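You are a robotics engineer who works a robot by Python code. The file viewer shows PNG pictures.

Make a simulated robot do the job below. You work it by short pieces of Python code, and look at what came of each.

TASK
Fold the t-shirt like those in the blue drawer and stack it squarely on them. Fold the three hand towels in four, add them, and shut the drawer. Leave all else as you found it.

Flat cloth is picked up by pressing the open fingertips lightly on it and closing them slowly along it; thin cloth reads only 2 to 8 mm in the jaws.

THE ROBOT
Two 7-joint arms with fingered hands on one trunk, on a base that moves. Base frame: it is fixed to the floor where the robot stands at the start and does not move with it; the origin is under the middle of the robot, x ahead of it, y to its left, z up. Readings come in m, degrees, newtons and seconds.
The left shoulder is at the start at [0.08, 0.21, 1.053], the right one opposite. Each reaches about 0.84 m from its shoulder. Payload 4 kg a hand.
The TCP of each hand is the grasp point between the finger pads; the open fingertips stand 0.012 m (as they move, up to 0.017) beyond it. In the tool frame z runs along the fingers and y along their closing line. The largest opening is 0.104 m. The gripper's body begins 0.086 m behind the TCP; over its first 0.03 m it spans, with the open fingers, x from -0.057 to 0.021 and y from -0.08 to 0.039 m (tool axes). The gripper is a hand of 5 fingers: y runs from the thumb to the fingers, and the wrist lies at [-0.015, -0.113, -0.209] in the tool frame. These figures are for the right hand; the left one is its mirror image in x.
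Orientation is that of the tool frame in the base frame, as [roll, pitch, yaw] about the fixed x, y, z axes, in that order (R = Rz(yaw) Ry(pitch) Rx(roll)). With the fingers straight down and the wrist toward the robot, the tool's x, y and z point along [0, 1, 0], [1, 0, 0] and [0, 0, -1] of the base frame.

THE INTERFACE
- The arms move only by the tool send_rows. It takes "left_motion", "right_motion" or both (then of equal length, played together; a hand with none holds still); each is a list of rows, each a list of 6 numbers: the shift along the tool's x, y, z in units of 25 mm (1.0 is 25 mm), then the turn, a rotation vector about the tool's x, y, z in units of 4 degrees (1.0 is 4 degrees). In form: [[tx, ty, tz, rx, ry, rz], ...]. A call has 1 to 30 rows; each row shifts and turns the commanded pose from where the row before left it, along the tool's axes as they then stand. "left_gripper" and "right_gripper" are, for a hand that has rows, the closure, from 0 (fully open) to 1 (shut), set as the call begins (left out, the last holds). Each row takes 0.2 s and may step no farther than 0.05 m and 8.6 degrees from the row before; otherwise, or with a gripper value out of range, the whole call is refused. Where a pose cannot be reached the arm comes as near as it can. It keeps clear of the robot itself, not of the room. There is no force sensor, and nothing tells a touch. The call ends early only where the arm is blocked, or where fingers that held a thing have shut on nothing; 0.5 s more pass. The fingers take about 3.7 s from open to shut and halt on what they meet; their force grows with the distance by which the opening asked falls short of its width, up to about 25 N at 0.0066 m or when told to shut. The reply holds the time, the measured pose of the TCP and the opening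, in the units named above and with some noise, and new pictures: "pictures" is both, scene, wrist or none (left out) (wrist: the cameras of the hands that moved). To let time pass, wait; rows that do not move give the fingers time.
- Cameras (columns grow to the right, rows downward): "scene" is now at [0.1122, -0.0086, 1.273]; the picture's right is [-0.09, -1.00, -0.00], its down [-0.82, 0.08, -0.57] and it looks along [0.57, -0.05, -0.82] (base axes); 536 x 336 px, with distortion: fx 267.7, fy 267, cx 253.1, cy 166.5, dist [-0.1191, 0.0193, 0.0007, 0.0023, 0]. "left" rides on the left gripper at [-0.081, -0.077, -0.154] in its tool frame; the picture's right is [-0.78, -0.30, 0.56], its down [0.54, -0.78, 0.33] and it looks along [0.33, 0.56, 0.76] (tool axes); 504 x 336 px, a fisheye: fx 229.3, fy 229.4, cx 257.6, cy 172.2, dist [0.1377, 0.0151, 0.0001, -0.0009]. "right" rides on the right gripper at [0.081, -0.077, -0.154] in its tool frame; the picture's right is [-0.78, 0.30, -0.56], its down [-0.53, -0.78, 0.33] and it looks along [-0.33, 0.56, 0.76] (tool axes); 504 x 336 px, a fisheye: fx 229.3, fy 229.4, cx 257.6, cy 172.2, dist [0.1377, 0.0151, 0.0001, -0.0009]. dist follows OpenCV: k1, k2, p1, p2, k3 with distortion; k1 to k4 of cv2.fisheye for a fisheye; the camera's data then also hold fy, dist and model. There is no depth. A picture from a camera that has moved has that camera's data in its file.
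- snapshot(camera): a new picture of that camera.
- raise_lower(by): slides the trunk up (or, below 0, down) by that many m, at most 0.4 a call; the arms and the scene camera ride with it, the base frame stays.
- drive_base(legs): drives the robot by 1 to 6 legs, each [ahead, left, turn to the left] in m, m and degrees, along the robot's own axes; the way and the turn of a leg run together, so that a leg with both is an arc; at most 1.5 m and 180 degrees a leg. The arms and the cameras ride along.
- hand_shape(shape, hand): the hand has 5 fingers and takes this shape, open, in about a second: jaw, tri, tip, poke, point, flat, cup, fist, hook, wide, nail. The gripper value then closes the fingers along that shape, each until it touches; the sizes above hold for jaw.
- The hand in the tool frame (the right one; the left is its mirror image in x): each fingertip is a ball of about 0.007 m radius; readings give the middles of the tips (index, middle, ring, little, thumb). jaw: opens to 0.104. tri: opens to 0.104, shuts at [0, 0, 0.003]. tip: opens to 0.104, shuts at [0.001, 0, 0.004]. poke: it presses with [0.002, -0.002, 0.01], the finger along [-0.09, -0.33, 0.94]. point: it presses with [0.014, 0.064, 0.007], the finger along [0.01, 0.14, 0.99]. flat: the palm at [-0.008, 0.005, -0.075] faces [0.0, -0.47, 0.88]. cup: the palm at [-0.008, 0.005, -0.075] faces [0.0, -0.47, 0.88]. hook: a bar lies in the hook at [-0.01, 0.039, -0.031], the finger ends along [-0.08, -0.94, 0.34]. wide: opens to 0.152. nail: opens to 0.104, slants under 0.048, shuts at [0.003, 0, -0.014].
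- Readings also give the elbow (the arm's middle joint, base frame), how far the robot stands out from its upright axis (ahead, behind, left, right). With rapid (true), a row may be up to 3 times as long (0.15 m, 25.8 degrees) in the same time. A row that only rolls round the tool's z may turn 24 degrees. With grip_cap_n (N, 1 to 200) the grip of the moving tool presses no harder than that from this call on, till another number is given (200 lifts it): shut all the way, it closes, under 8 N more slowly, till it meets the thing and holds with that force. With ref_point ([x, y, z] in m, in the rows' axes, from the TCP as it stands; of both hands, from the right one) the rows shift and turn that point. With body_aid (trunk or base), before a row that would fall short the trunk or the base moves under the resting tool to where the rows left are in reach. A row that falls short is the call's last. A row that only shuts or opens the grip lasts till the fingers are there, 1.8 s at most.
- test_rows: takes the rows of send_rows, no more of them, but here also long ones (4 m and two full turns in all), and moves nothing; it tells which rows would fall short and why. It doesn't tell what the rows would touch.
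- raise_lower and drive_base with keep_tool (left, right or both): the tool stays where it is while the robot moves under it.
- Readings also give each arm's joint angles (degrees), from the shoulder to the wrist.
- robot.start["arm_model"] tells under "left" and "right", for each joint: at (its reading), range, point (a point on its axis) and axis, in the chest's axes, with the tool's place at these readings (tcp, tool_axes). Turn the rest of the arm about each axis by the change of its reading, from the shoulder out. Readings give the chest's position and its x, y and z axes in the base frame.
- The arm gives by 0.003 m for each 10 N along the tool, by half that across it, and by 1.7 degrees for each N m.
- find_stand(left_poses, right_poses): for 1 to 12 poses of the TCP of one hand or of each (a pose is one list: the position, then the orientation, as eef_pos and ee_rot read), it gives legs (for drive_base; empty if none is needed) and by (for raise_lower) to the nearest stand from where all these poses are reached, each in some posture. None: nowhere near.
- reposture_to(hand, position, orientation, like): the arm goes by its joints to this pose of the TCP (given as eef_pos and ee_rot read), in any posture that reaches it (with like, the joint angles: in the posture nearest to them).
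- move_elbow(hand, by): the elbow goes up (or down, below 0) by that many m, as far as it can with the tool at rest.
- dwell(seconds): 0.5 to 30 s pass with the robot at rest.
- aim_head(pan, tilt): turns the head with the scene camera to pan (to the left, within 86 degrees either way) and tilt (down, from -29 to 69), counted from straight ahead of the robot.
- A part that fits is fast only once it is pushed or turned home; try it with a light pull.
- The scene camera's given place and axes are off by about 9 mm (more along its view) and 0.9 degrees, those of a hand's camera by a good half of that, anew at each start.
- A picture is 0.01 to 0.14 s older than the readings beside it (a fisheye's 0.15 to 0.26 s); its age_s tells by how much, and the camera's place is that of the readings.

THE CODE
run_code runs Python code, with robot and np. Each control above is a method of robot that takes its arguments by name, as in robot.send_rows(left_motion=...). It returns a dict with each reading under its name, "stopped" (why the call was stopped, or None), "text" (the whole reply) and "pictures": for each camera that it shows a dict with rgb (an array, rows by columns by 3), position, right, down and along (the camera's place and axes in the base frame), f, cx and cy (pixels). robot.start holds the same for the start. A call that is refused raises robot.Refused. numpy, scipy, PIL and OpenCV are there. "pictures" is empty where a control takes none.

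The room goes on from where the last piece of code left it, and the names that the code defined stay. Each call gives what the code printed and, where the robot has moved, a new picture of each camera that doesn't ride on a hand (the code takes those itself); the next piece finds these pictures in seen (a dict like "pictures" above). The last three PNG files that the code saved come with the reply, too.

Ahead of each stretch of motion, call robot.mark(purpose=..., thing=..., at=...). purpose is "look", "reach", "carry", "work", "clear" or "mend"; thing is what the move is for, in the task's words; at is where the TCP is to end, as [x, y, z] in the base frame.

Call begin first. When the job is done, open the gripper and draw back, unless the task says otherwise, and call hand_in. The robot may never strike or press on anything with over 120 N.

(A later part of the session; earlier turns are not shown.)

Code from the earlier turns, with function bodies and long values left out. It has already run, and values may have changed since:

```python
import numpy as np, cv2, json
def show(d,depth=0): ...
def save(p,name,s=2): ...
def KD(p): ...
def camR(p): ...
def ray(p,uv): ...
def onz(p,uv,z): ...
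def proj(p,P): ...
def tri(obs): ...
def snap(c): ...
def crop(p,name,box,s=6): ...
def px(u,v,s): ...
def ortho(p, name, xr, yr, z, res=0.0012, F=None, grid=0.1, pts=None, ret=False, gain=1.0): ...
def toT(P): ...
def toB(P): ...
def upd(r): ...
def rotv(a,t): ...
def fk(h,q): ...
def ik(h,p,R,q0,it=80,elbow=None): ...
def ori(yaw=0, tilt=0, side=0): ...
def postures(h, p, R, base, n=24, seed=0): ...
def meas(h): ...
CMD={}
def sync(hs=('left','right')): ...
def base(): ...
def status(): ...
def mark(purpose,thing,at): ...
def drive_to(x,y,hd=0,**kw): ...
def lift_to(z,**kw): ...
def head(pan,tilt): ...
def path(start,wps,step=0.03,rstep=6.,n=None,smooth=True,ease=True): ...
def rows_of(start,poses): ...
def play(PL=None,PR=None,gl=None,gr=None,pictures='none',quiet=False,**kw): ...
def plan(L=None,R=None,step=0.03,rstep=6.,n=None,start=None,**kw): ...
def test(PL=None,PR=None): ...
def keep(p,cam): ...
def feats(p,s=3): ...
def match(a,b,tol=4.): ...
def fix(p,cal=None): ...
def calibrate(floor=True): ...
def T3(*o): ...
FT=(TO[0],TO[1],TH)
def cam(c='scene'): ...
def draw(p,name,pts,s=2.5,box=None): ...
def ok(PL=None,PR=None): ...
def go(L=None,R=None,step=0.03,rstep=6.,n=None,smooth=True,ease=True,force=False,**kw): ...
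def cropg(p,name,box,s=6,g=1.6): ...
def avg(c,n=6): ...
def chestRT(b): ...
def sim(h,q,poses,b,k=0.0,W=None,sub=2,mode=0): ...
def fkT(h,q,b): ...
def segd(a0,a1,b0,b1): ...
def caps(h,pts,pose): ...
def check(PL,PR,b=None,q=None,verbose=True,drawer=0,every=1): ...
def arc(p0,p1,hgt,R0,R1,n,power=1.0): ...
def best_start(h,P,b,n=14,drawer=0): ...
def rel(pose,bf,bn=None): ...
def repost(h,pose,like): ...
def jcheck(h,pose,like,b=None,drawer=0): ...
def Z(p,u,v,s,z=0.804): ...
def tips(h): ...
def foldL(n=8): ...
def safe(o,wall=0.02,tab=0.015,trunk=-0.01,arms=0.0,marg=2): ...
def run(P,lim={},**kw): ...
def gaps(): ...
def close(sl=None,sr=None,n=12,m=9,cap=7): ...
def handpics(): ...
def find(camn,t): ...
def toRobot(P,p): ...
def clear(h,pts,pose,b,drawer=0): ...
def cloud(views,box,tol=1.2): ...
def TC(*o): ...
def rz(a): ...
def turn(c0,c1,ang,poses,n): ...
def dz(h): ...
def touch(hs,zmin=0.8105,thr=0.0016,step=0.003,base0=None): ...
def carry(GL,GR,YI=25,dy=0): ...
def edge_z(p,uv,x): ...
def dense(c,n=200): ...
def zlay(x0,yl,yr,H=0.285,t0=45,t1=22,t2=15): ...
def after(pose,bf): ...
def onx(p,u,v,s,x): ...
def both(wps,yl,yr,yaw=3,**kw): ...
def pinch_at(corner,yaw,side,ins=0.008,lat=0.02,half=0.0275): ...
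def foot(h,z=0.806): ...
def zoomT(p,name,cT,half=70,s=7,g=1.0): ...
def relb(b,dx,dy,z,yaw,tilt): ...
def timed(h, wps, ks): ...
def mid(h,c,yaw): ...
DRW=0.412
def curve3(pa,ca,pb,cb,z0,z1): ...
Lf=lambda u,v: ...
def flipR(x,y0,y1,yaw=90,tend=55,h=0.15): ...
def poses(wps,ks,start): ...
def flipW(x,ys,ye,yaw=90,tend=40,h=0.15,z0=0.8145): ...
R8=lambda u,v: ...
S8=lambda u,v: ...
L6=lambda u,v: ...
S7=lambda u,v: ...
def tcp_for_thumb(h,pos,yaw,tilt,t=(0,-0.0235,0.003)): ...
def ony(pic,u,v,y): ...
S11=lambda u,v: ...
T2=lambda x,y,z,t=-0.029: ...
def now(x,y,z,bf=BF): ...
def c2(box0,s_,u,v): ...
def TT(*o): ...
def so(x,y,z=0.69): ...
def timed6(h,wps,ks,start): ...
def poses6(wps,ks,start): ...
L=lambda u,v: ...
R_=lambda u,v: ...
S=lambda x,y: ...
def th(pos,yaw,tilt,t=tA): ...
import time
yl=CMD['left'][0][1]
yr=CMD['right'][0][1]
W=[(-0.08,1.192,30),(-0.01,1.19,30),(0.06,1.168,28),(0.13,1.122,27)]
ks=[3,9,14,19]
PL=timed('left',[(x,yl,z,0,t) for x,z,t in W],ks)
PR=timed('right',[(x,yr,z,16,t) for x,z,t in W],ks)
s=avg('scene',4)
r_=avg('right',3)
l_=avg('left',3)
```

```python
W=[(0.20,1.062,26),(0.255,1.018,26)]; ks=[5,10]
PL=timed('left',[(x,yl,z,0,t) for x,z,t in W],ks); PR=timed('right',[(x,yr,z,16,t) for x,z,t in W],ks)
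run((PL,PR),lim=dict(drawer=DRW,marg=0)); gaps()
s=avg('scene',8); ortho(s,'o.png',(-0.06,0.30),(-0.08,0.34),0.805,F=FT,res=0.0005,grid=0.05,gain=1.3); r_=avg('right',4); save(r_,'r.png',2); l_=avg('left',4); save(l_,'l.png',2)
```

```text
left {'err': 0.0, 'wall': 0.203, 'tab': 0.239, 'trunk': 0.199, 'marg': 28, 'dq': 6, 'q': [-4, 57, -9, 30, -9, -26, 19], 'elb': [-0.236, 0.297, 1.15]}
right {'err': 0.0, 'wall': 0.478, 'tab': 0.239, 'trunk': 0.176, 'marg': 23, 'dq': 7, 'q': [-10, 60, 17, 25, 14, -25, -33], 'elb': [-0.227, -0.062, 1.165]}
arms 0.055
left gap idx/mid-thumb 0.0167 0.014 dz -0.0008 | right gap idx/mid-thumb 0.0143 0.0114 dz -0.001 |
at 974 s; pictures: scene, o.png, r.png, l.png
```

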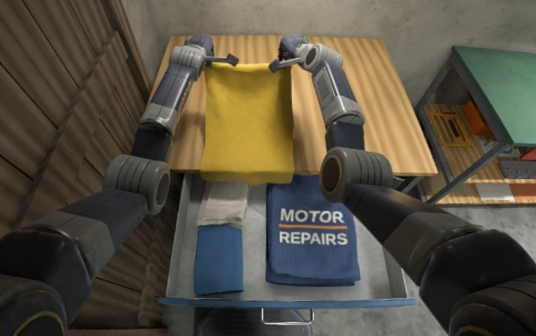

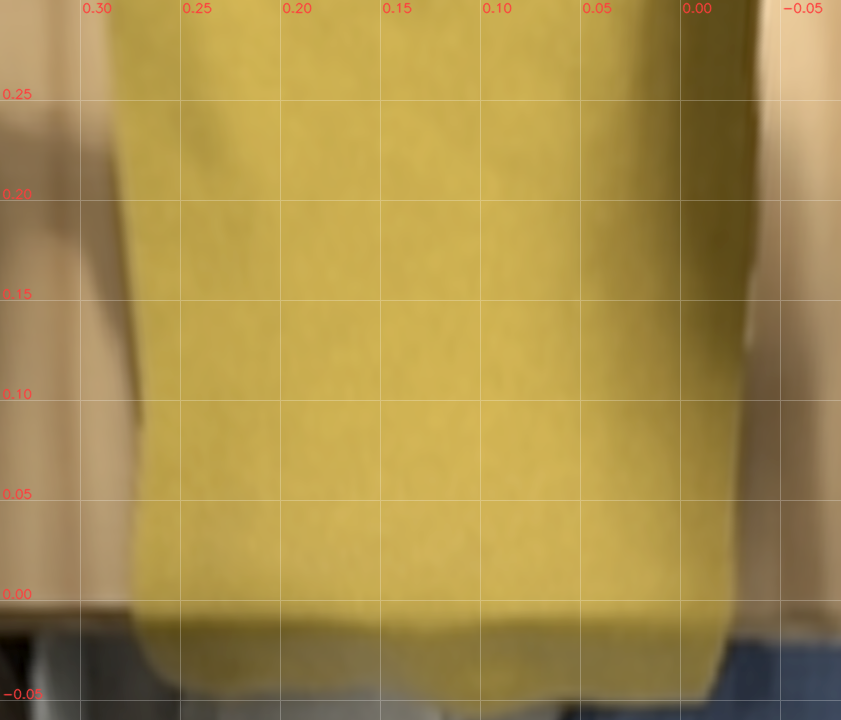

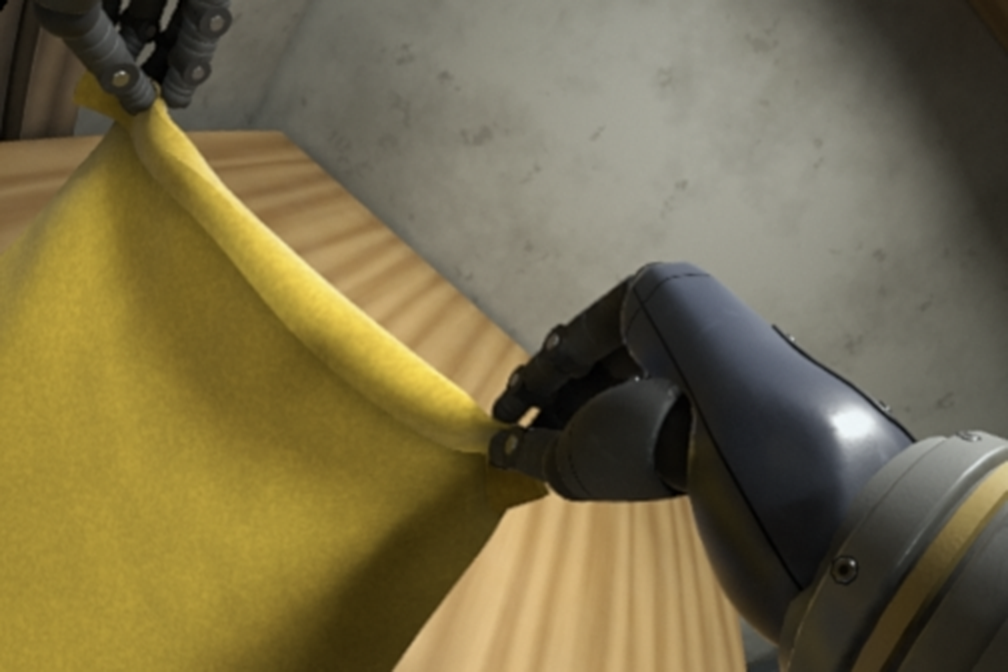

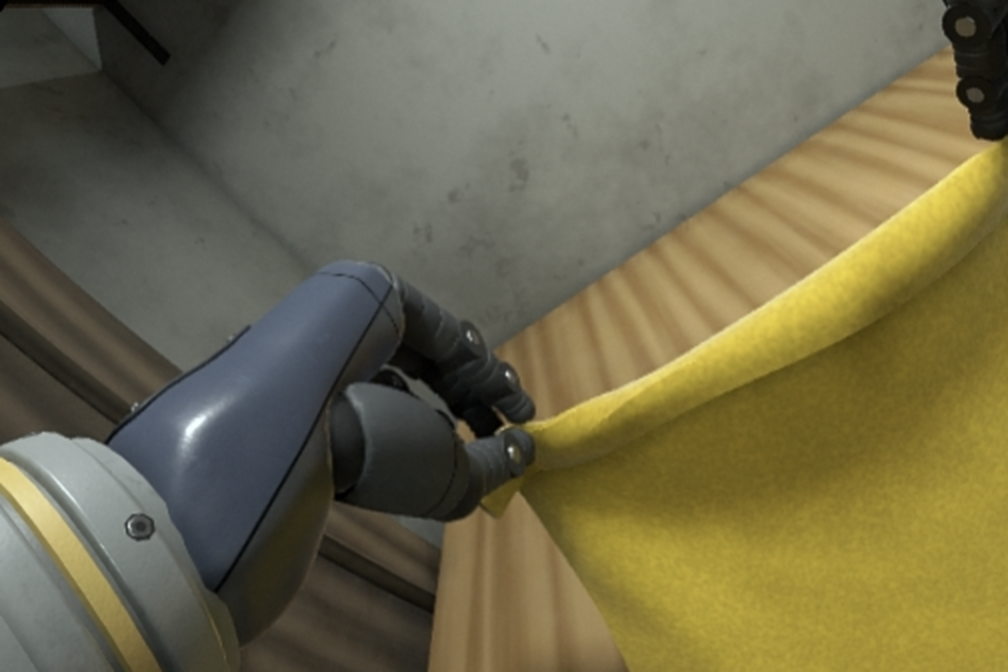

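```python
drive_to(-0.475,0.094,0); gaps(); status()
s=avg('scene',8); ortho(s,'o.png',(-0.06,0.30),(-0.08,0.34),0.805,F=FT,res=0.0005,grid=0.05,gain=1.3)
```

```text
left gap idx/mid-thumb 0.0167 0.014 dz 0.0 | right gap idx/mid-thumb 0.0143 0.0114 dz 0.0 | 
t 975.6 base [-0.478  0.089 -0.3    1.329] stands [0.84, 0.27, 0.28, 0.28]
left [0.3365 0.2277 1.0164] z [ 0.44 -0.   -0.9 ] y [ 0.9  -0.01  0.44] w 0.0005 err [0. 0. 0.] q [-3, 55, -8, 34, -8, -27, 17] elb [-0.16  0.29  1.14]
right [0.3353 0.004  1.0166] z [ 0.42  0.12 -0.9 ] y [0.87 0.24 0.44] w 0.0 err [0. 0. 0.] q [-10, 59, 16, 28, 13, -26, -31] elb [-0.15 -0.07  1.16]
at 976 s; pictures: scene, o.png
```

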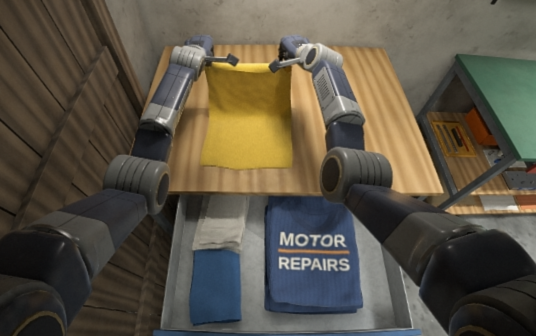

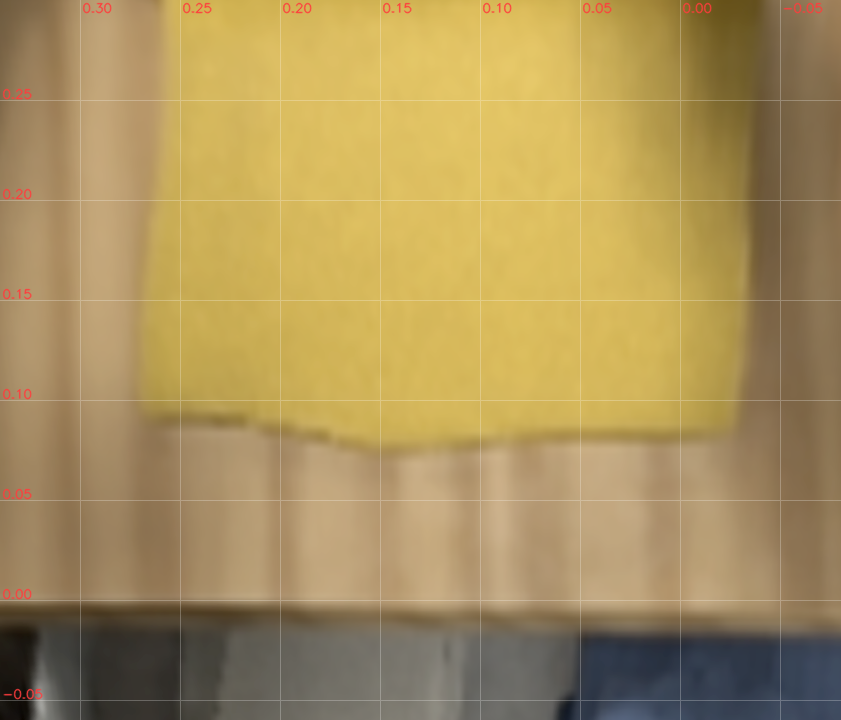

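```python
yl=CMD['left'][0][1]+0.003; yr=CMD['right'][0][1]+0.005
W=[(0.335,0.985,26),(0.275,0.975,24),(0.20,0.93,18),(0.145,0.878,12)]; ks=[3,8,14,19]
PL=timed('left',[(x+0.004,yl,z,y_,t) for (x,z,t),y_ in zip(W,(0,-2,-6,-10))],ks); PR=timed('right',[(x-0.003,yr,z,16,t) for x,z,t in W],ks)
run((PL,PR),lim=dict(drawer=DRW,marg=0)); gaps()
s=avg('scene',6); ortho(s,'o.png',(0.0,0.40),(-0.10,0.36),0.81,F=FT,res=0.0005,grid=0.05,gain=1.3); r_=avg('right',4); save(r_,'r.png',2); l_=avg('left',4); save(l_,'l.png',2)
```

```text
left {'err': 0.0, 'wall': 0.197, 'tab': 0.11, 'trunk': 0.185, 'marg': 18, 'dq': 10, 'q': [6, 23, -15, 66, 8, -40, -4], 'elb': [-0.298, 0.315, 1.046]}
right {'err': 0.0, 'wall': 0.399, 'tab': 0.11, 'trunk': 0.161, 'marg': 11, 'dq': 11, 'q': [-23, 25, 20, 64, 5, -40, -17], 'elb': [-0.302, -0.072, 1.05]}
arms 0.055
left gap idx/mid-thumb 0.0164 0.015 dz 0.0005 | right gap idx/mid-thumb 0.0143 0.0106 dz 0.001 |
at 981 s; pictures: scene, o.png, r.png, l.png
```

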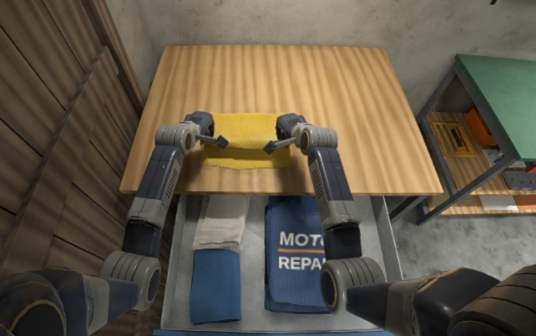

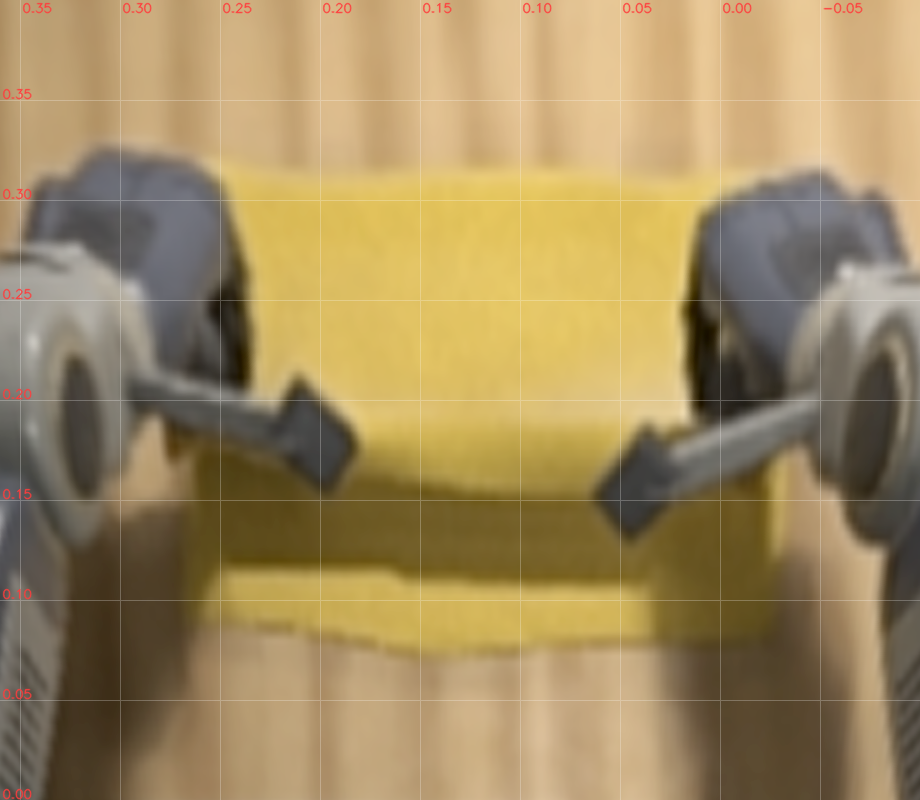

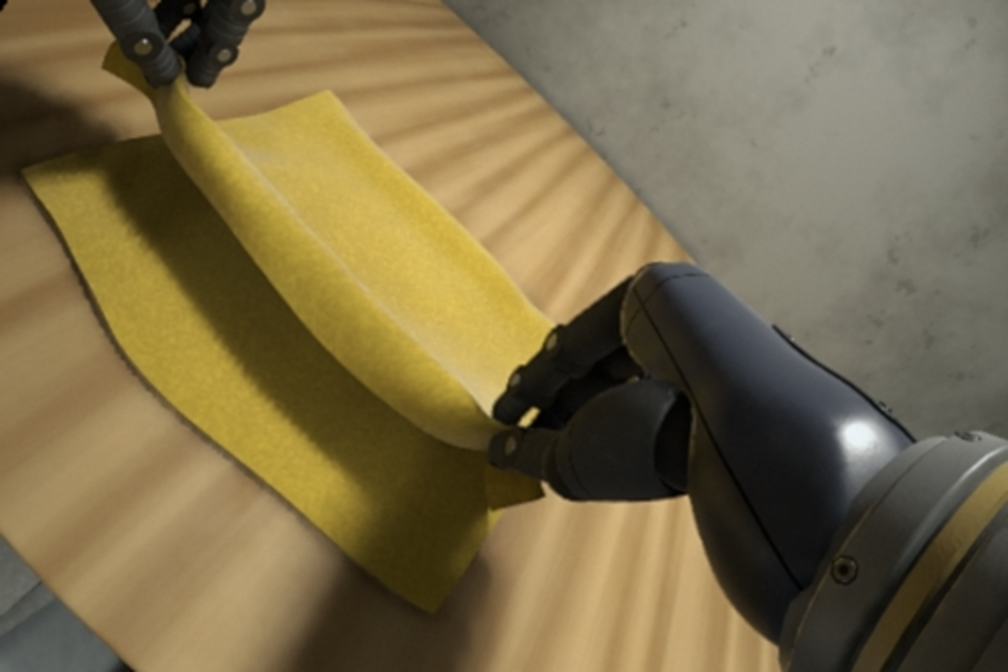

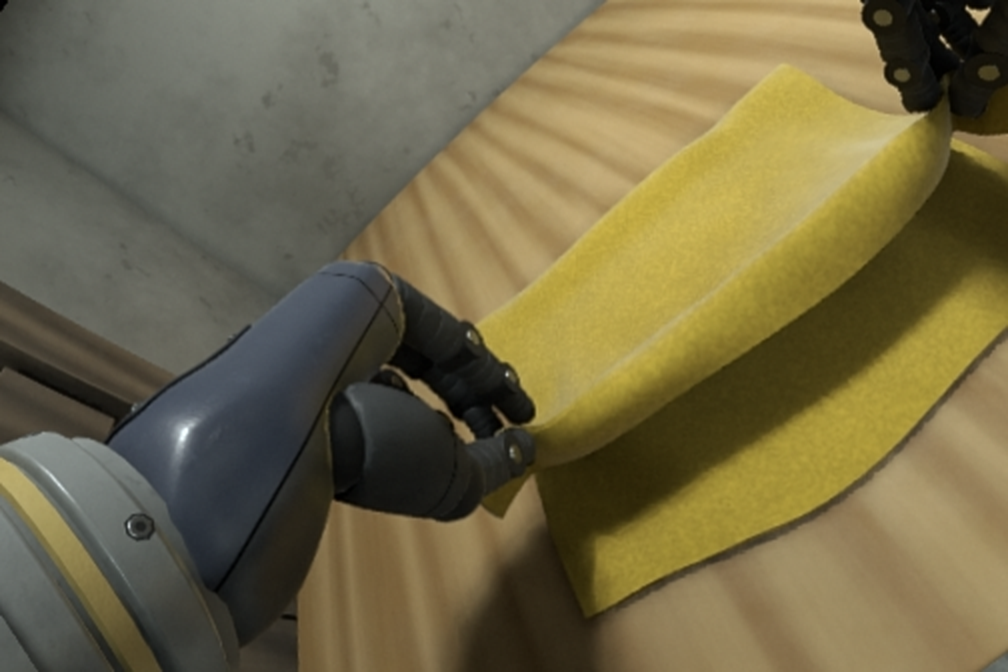

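```python
PL=timed('left',[(0.122,yl,0.856,-12,4),(0.121,yl,0.842,-12,0)],[4,7]); PR=timed('right',[(0.113,yr,0.856,16,4),(0.112,yr,0.842,16,0)],[4,7])
run((PL,PR),lim=dict(drawer=DRW,marg=0)); gaps()
s=avg('scene',6); ortho(s,'o.png',(0.0,0.40),(-0.10,0.36),0.81,F=FT,res=0.0005,grid=0.05,gain=1.3); r_=avg('right',4); save(r_,'r.png',2); l_=avg('left',4); save(l_,'l.png',2)
```

```text
left {'err': 0.0, 'wall': 0.198, 'tab': 0.08, 'trunk': 0.184, 'marg': 59, 'dq': 2, 'q': [5, 26, -15, 61, 9, -49, -5], 'elb': [-0.284, 0.314, 1.052]}
right {'err': 0.0, 'wall': 0.48, 'tab': 0.08, 'trunk': 0.16, 'marg': 58, 'dq': 2, 'q': [-22, 27, 18, 60, -1, -49, -12], 'elb': [-0.292, -0.069, 1.054]}
arms 0.055
left gap idx/mid-thumb 0.0154 0.0134 dz 0.0007 | right gap idx/mid-thumb 0.0151 0.0122 dz 0.001 |
at 983 s; pictures: scene, o.png, r.png, l.png
```

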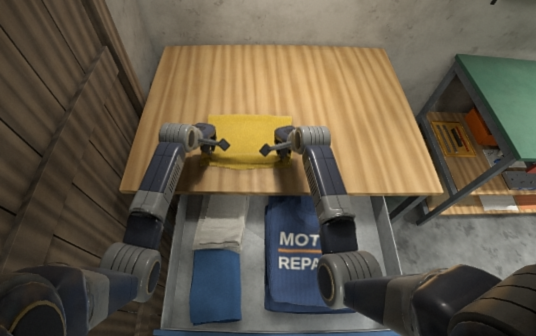

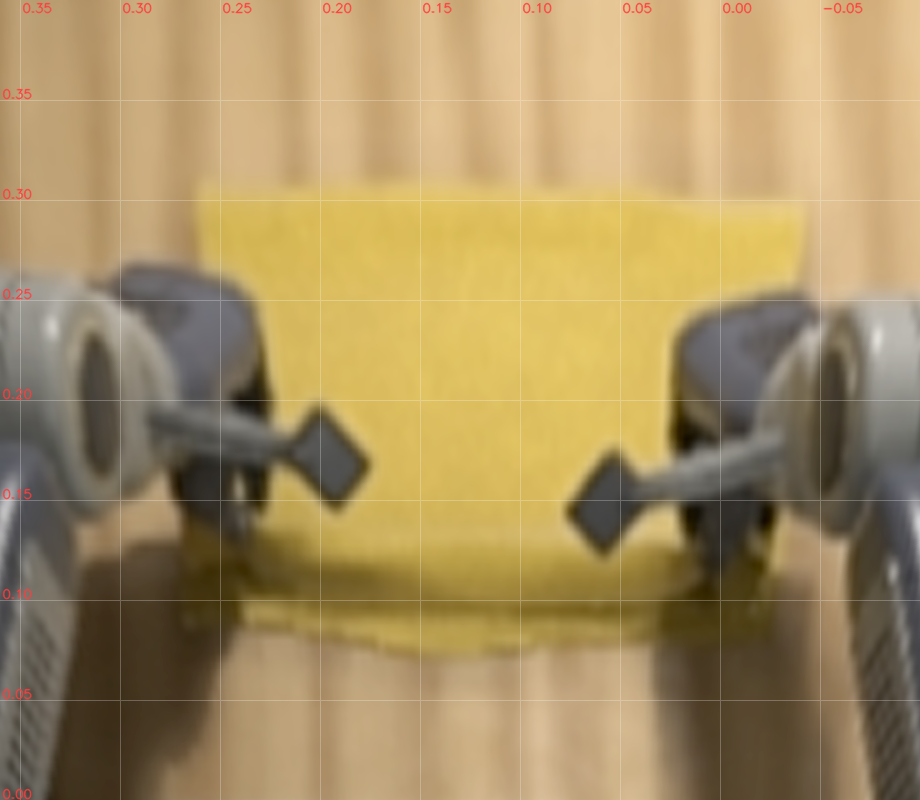

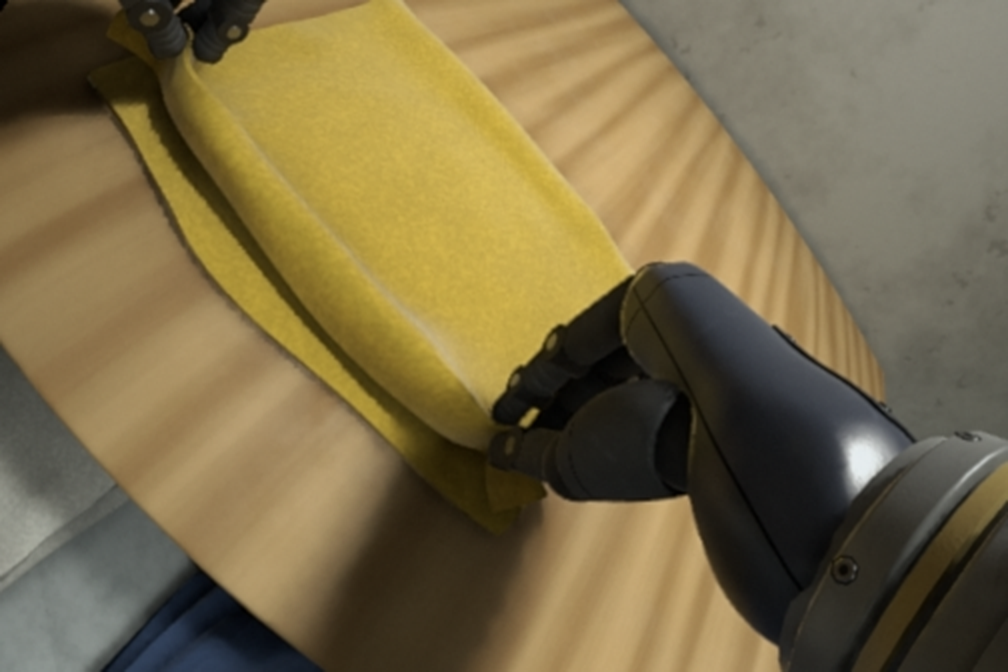

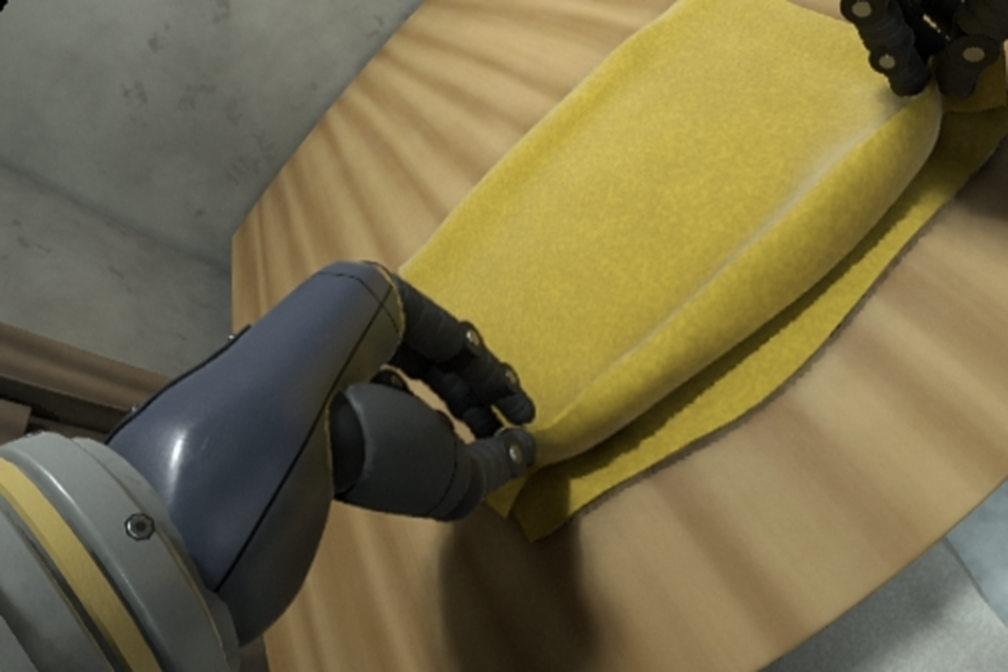

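```python
PL=timed('left',[(0.121,yl,0.85,-12,0),(0.121,yl,0.852,-12,0),(0.19,yl-0.005,0.85,-12,2)],[2,7,12]); PR=timed('right',[(0.113,yr,0.85,16,0),(0.113,yr,0.852,16,0),(0.185,yr+0.005,0.85,14,2)],[2,7,12])
run((PL,PR),lim=dict(drawer=DRW,marg=0),gl=0.72,gr=0.72); gaps()
s=avg('scene',6); ortho(s,'o.png',(0.0,0.40),(-0.10,0.36),0.81,F=FT,res=0.0005,grid=0.05,gain=1.3); r_=avg('right',4); save(r_,'r.png',2); l_=avg('left',4); save(l_,'l.png',2)
```

```text
left {'err': 0.0, 'wall': 0.198, 'tab': 0.085, 'trunk': 0.188, 'marg': 39, 'dq': 7, 'q': [2, 40, -14, 41, 13, -41, -6], 'elb': [-0.221, 0.309, 1.087]}
right {'err': 0.0, 'wall': 0.473, 'tab': 0.085, 'trunk': 0.163, 'marg': 36, 'dq': 8, 'q': [-18, 42, 17, 38, -4, -40, -11], 'elb': [-0.225, -0.059, 1.093]}
arms 0.043
left gap idx/mid-thumb 0.0458 0.045 dz 0.0002 | right gap idx/mid-thumb 0.044 0.0431 dz 0.0 |
at 987 s; pictures: scene, o.png, r.png, l.png
```

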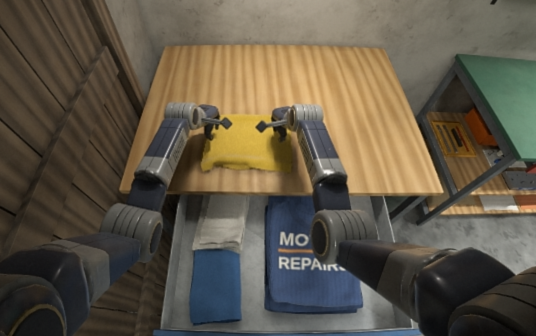

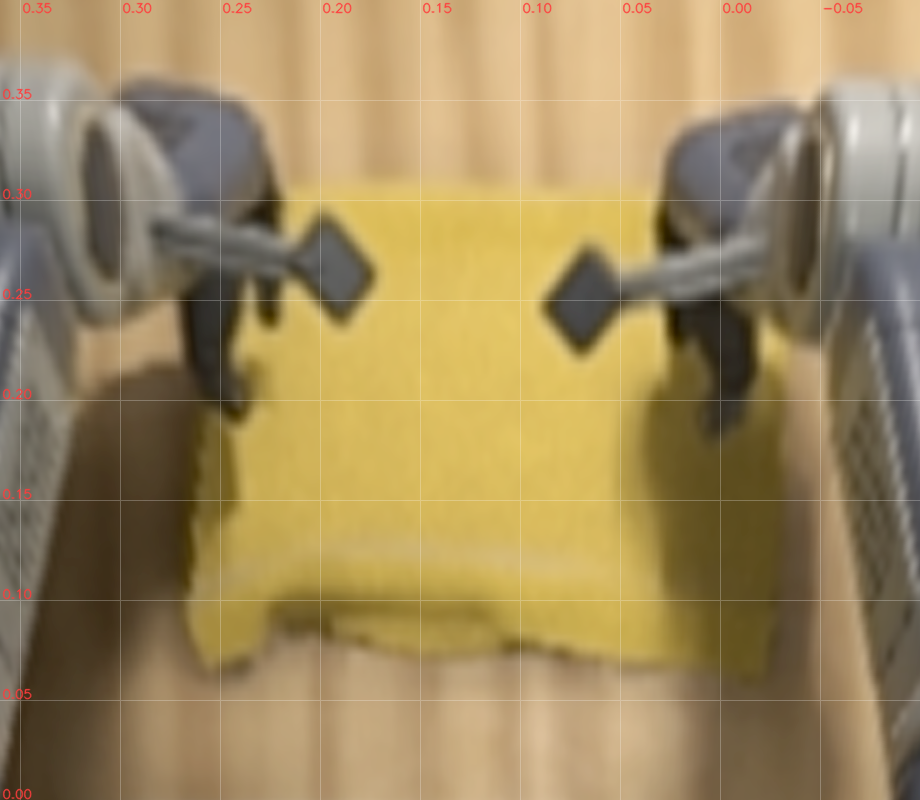

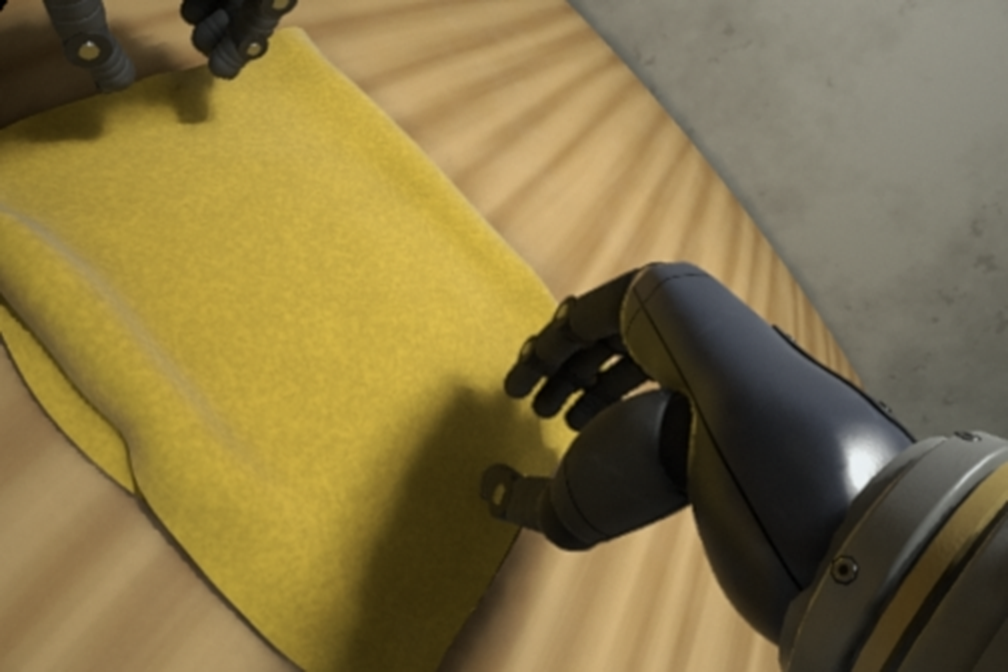

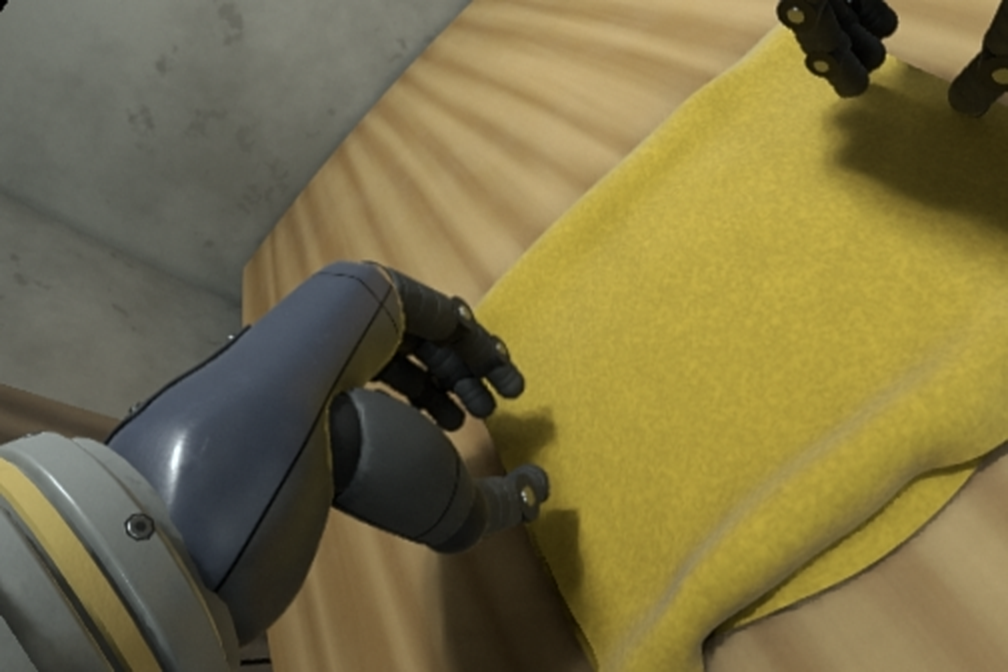

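```python
a=(yl-0.008); b_=(yr+0.008)
PL=timed('left',[(0.195,a,0.828,-12,2),(0.195,a,0.8160,-12,2)],[3,6]); PR=timed('right',[(0.19,b_,0.828,14,2),(0.19,b_,0.8168,14,2)],[3,6])
run((PL,PR),lim=dict(drawer=DRW,marg=0)); gaps()
PL=timed('left',[(0.046,a,0.8160,-12,2)],[13]); PR=timed('right',[(0.046,b_,0.8168,14,2)],[13])
run((PL,PR),lim=dict(drawer=DRW,marg=0)); gaps()
s=avg('scene',4); ortho(s,'o.png',(-0.12,0.28),(-0.10,0.36),0.81,F=FT,res=0.0005,grid=0.05,gain=1.3); r_=avg('right',3); save(r_,'r.png',2); l_=avg('left',3); save(l_,'l.png',2)
```

```text
left {'err': 0.0, 'wall': 0.205, 'tab': 0.053, 'trunk': 0.203, 'marg': 27, 'dq': 7, 'q': [0, 43, -13, 29, 15, -33, -8], 'elb': [-0.208, 0.303, 1.097]}
right {'err': 0.0, 'wall': 0.47, 'tab': 0.054, 'trunk': 0.178, 'marg': 24, 'dq': 7, 'q': [-16, 45, 17, 26, -5, -32, -11], 'elb': [-0.211, -0.061, 1.105]}
arms 0.037
left gap idx/mid-thumb 0.0458 0.045 dz 0.0012 | right gap idx/mid-thumb 0.0446 0.0445 dz 0.0018 | 
left {'err': 0.0, 'wall': 0.202, 'tab': 0.053, 'trunk': 0.164, 'marg': 32, 'dq': 5, 'q': [5, 10, -14, 75, 6, -45, -5], 'elb': [-0.366, 0.307, 1.03]}
right {'err': 0.0, 'wall': 0.47, 'tab': 0.054, 'trunk': 0.152, 'marg': 29, 'dq': 5, 'q': [-29, 13, 16, 72, -3, -45, -2], 'elb': [-0.361, -0.092, 1.033]}
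arms 0.037
left gap idx/mid-thumb 0.0458 0.0452 dz 0.0019 | right gap idx/mid-thumb 0.0344 0.0347 dz 0.0015 |
at 993 s; pictures: scene, o.png, r.png, l.png
```

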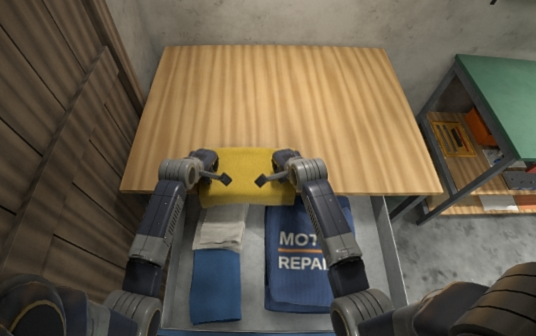

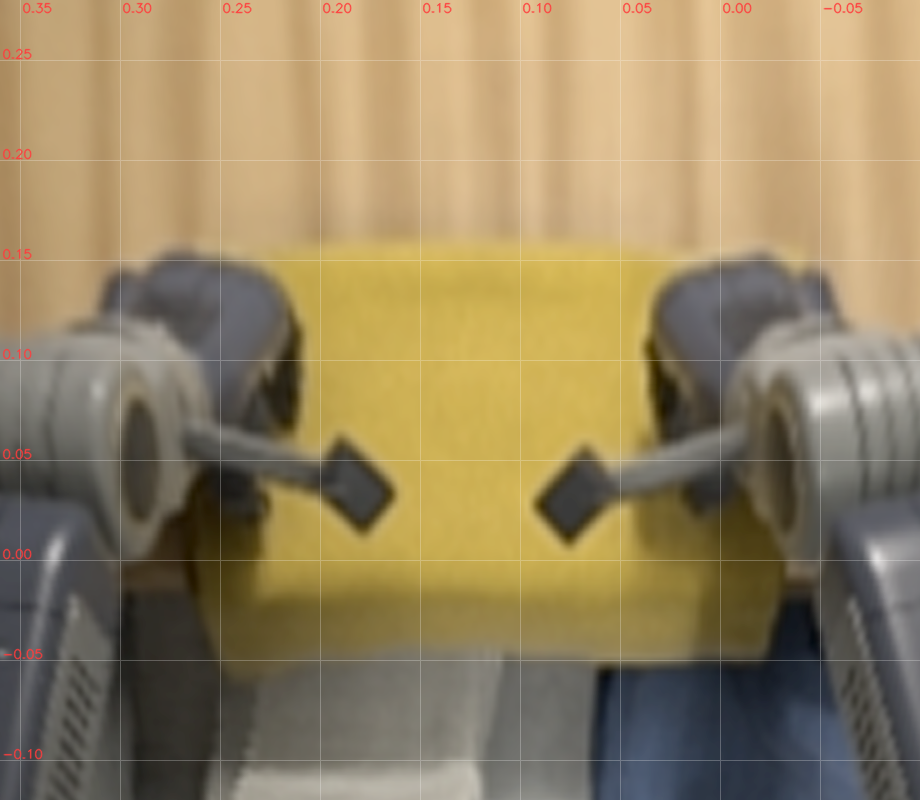

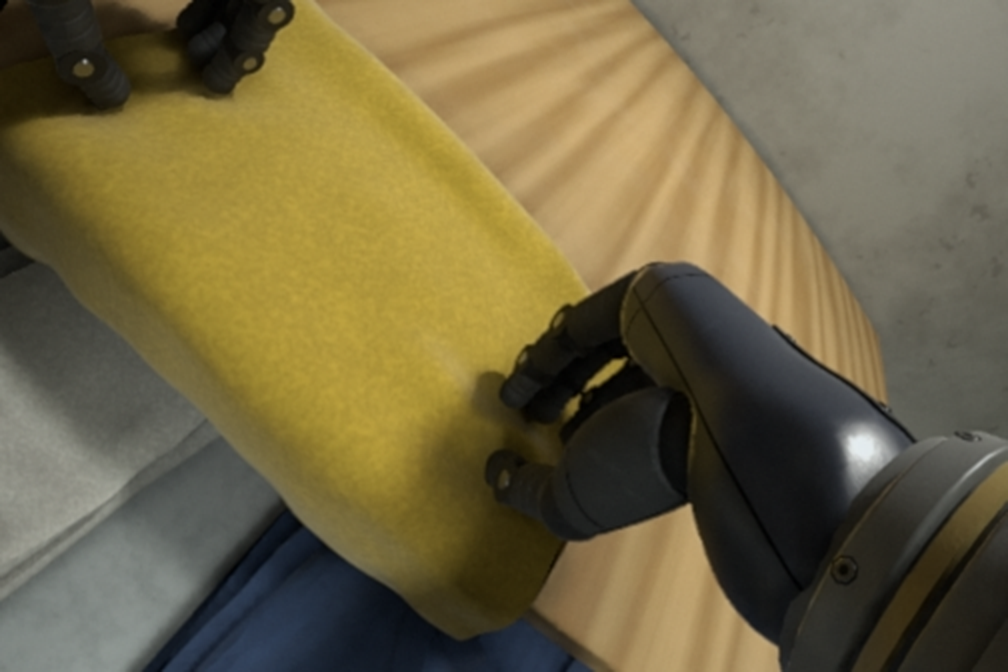

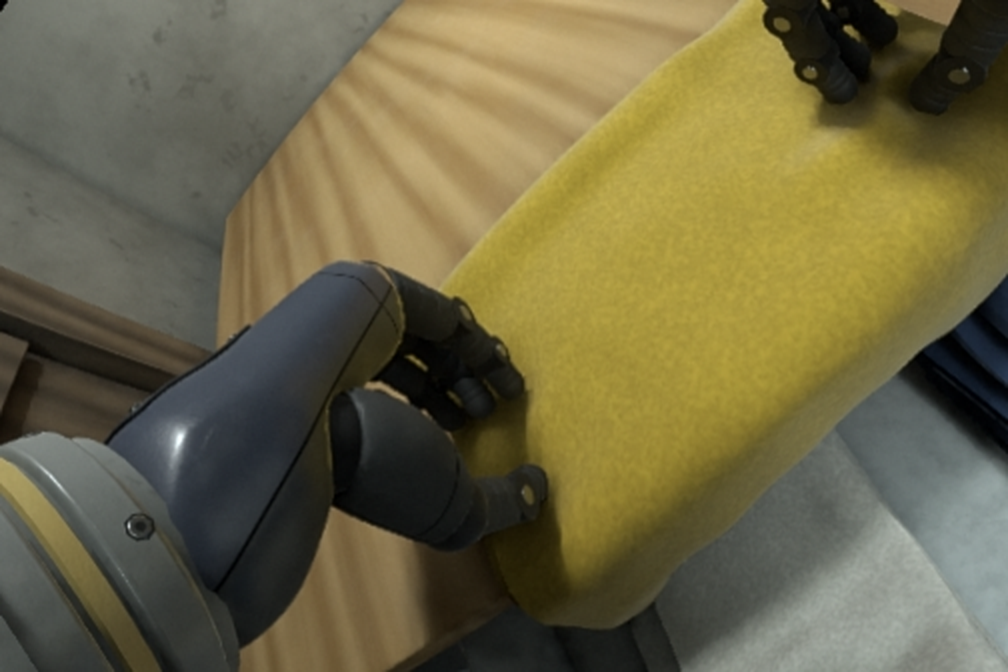

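```python
PL=timed('left',[(0.134,a,0.8160,-12,2)],[9]); PR=timed('right',[(0.134,b_,0.8168,14,2)],[9])
run((PL,PR),lim=dict(drawer=DRW,marg=0)); gaps()
s=avg('scene',4); ortho(s,'o.png',(-0.08,0.32),(-0.10,0.36),0.808,F=FT,res=0.0005,grid=0.05,gain=1.3); r_=avg('right',3); save(r_,'r.png',2); l_=avg('left',3); save(l_,'l.png',2)
```

```text
left {'err': 0.0, 'wall': 0.202, 'tab': 0.053, 'trunk': 0.167, 'marg': 51, 'dq': 4, 'q': [3, 28, -14, 53, 10, -41, -5], 'elb': [-0.276, 0.309, 1.055]}
right {'err': 0.0, 'wall': 0.47, 'tab': 0.054, 'trunk': 0.152, 'marg': 47, 'dq': 4, 'q': [-22, 31, 19, 49, -3, -40, -10], 'elb': [-0.275, -0.063, 1.062]}
arms 0.037
left gap idx/mid-thumb 0.0271 0.0298 dz 0.001 | right gap idx/mid-thumb 0.0347 0.0347 dz 0.0019 |
at 996 s; pictures: scene, o.png, r.png, l.png
```

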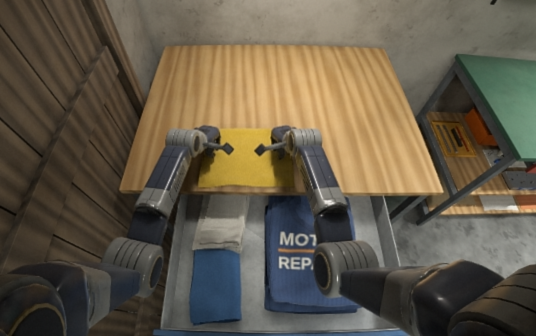

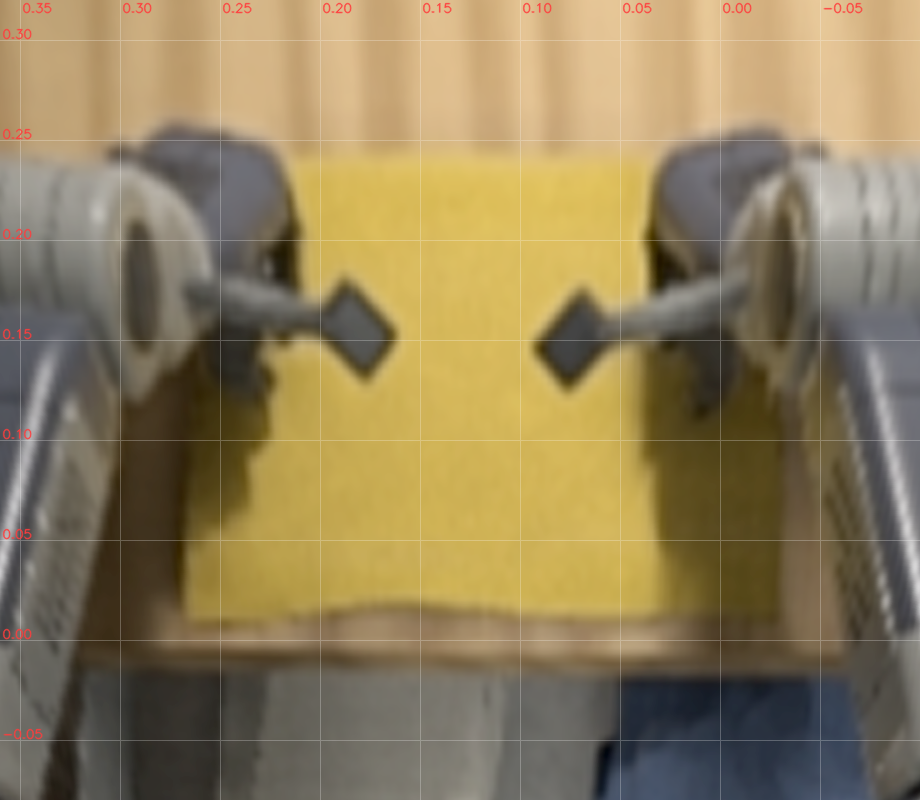

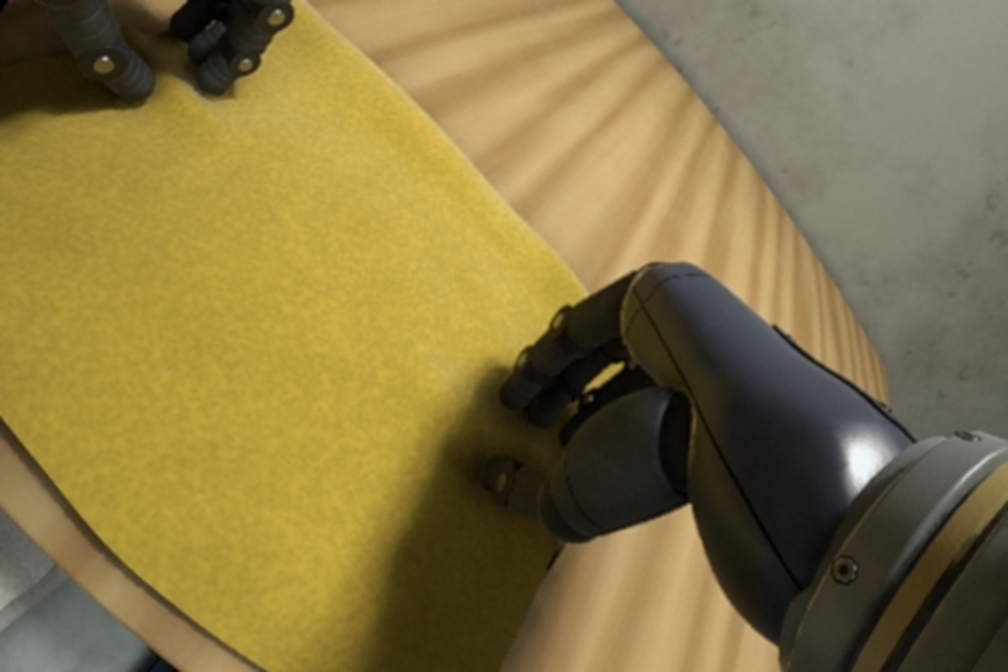

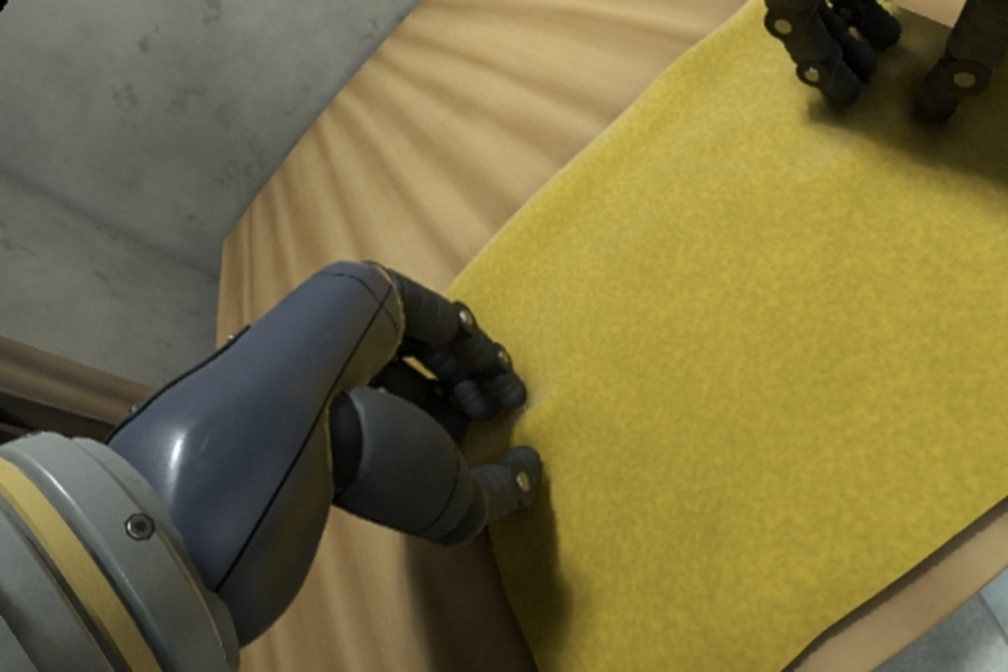

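```python
for ch in (1.33,1.27):
    BF=np.array([-0.395,0.089,0,ch])
    pl=now(0.125,0.01,0.862,BF); pr=now(0.03,-0.20,0.92,BF)
    PL=timed('left',[(0.132,a,0.855,-14,2),(0.08,0.15,pl[2]+0.01,-50,2),(*pl,-91,2)],[3,11,19])
    PR=timed('right',[(0.132,b_,0.855,14,4),(*pr,35,22)],[3,13]); PR+=[PR[-1]]*(len(PL)-len(PR))
    o=check(PL,PR,drawer=DRW); q={h:o[h]['q'] for h in('left','right')}
    F=poses([(0.125,0.01,0.8147,-91,2),(0.125,0.02,0.87,-91,6),(0.125,0.10,0.90,-91,20),(0.125,0.185,0.836,-90,38),(0.125,0.23,0.87,-90,30)],[3,7,13,20,24],[0.125,0.01,0.862,-91,2])
    o=check(F,None,b=BF,q=q,drawer=DRW); q['left']=o['left']['q']
    F=poses([(0.127,0.18,0.86,-108,4),(0.127,0.18,0.821,-110,2),(0.127,0.205,0.821,70,2)],[6,9,39],[0.125,0.23,0.87,-90,30])
    o=check(F,None,b=BF,q=q,drawer=DRW); print()
```

```text
left {'err': 0.0, 'wall': 0.194, 'tab': 0.07, 'trunk': 0.189, 'marg': 36, 'dq': 6, 'q': [-11, 44, -25, 38, 56, -66, -76], 'elb': [-0.205, 0.269, 1.101]}
right {'err': 0.0, 'wall': 0.471, 'tab': 0.068, 'trunk': 0.143, 'marg': 32, 'dq': 12, 'q': [6, 2, 38, 93, 57, -83, -81], 'elb': [-0.406, -0.107, 1.029]}
arms 0.038
left {'err': 0.019, 'wall': 0.087, 'tab': 0.044, 'trunk': 0.19, 'marg': 1, 'dq': 16, 'q': [19, 45, -14, 21, 74, -92, -118], 'elb': [-0.133, 0.369, 1.103]}
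right {'err': 0.0, 'wall': 0.619, 'tab': 0.144, 'trunk': 0.145, 'marg': 32, 'dq': 0, 'q': [6, 2, 38, 93, 57, -83, -81], 'elb': [-0.322, -0.107, 1.03]}
arms 0.159
left {'err': 0.0, 'wall': 0.118, 'tab': 0.058, 'trunk': 0.166, 'marg': 17, 'dq': 16, 'q': [-20, 32, -15, 47, -30, -88, 106], 'elb': [-0.181, 0.255, 1.066]}
right {'err': 0.0, 'wall': 0.619, 'tab': 0.144, 'trunk': 0.145, 'marg': 32, 'dq': 0, 'q': [6, 2, 38, 93, 57, -83, -81], 'elb': [-0.322, -0.107, 1.03]}
arms 0.232

left {'err': 0.0, 'wall': 0.193, 'tab': 0.067, 'trunk': 0.189, 'marg': 41, 'dq': 6, 'q': [-9, 44, -25, 49, 53, -74, -68], 'elb': [-0.203, 0.276, 1.102]}
right {'err': 0.0, 'wall': 0.471, 'tab': 0.067, 'trunk': 0.147, 'marg': 24, 'dq': 13, 'q': [8, 5, 38, 102, 55, -91, -72], 'elb': [-0.387, -0.11, 1.029]}
arms 0.038
left {'err': 0.0, 'wall': 0.087, 'tab': 0.044, 'trunk': 0.194, 'marg': 18, 'dq': 7, 'q': [22, 40, -14, 40, 74, -97, -105], 'elb': [-0.152, 0.371, 1.029]}
right {'err': 0.0, 'wall': 0.622, 'tab': 0.144, 'trunk': 0.151, 'marg': 24, 'dq': 0, 'q': [8, 5, 38, 102, 55, -91, -72], 'elb': [-0.303, -0.11, 0.97]}
arms 0.159
left {'err': 0.0, 'wall': 0.118, 'tab': 0.058, 'trunk': 0.17, 'marg': 17, 'dq': 14, 'q': [-17, 32, -19, 59, -28, -98, 100], 'elb': [-0.178, 0.264, 1.006]}
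right {'err': 0.0, 'wall': 0.622, 'tab': 0.144, 'trunk': 0.151, 'marg': 24, 'dq': 0, 'q': [8, 5, 38, 102, 55, -91, -72], 'elb': [-0.303, -0.11, 0.97]}
arms 0.232
at 996 s; pictures: none, as the robot has not moved
```

```python
mark('reach','yellow hand towel',(0.125,0.01,0.8147))
run((PL[:3],PR[:3]),lim=dict(drawer=DRW,marg=0))
run((PL[3:],PR[3:]),lim=dict(drawer=DRW,marg=0),gl=0.6,gr=0.9)
drive_to(-0.395,0.089,0); lift_to(1.27); status(); gaps()
s=avg('scene',5); l_=avg('left',5); r_=avg('right',4)
ortho(s,'o.png',(-0.05,0.3),(-0.14,0.34),0.808,F=FT,res=0.0005,grid=0.05); save(r_,'r.png',2); ortho(l_,'l.png',(-0.02,0.26),(-0.10,0.16),0.807,F=FT,res=0.0003,grid=0.02,pts=foot('left'),gain=1.4)
```

```text
left {'err': 0.0, 'wall': 0.2, 'tab': 0.067, 'trunk': 0.189, 'marg': 54, 'dq': 3, 'q': [4, 27, -14, 61, 11, -49, -8], 'elb': [-0.279, 0.312, 1.053]}
right {'err': 0.0, 'wall': 0.471, 'tab': 0.067, 'trunk': 0.162, 'marg': 50, 'dq': 3, 'q': [-23, 28, 18, 59, -3, -45, -9], 'elb': [-0.287, -0.065, 1.056]}
arms 0.038
left {'err': 0.0, 'wall': 0.193, 'tab': 0.104, 'trunk': 0.189, 'marg': 41, 'dq': 6, 'q': [-9, 44, -25, 49, 53, -74, -68], 'elb': [-0.203, 0.276, 1.102]}
right {'err': 0.0, 'wall': 0.475, 'tab': 0.103, 'trunk': 0.147, 'marg': 24, 'dq': 13, 'q': [8, 5, 38, 102, 55, -91, -72], 'elb': [-0.387, -0.11, 1.029]}
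arms 0.047
t 1004.1 base [-0.392  0.097  0.1    1.27 ] stands [0.58, 0.27, 0.28, 0.47]
left [0.1251 0.012  0.8629] z [ 0.   -0.04 -1.  ] y [-0.01 -1.    0.04] w 0.0397 err [0. 0. 0.] q [-8, 43, -26, 52, 53, -74, -67] elb [-0.12  0.28  1.04]
right [ 0.0312 -0.1982  0.9207] z [ 0.31  0.22 -0.93] y [0.76 0.53 0.37] w 0.0119 err [0. 0. 0.] q [9, 4, 38, 103, 55, -92, -72] elb [-0.3  -0.11  0.97]
left gap idx/mid-thumb 0.0558 0.0561 dz 0.0 | right gap idx/mid-thumb 0.0264 0.0246 dz 0.0 |
at 1004 s; pictures: scene, o.png, r.png, l.png
```

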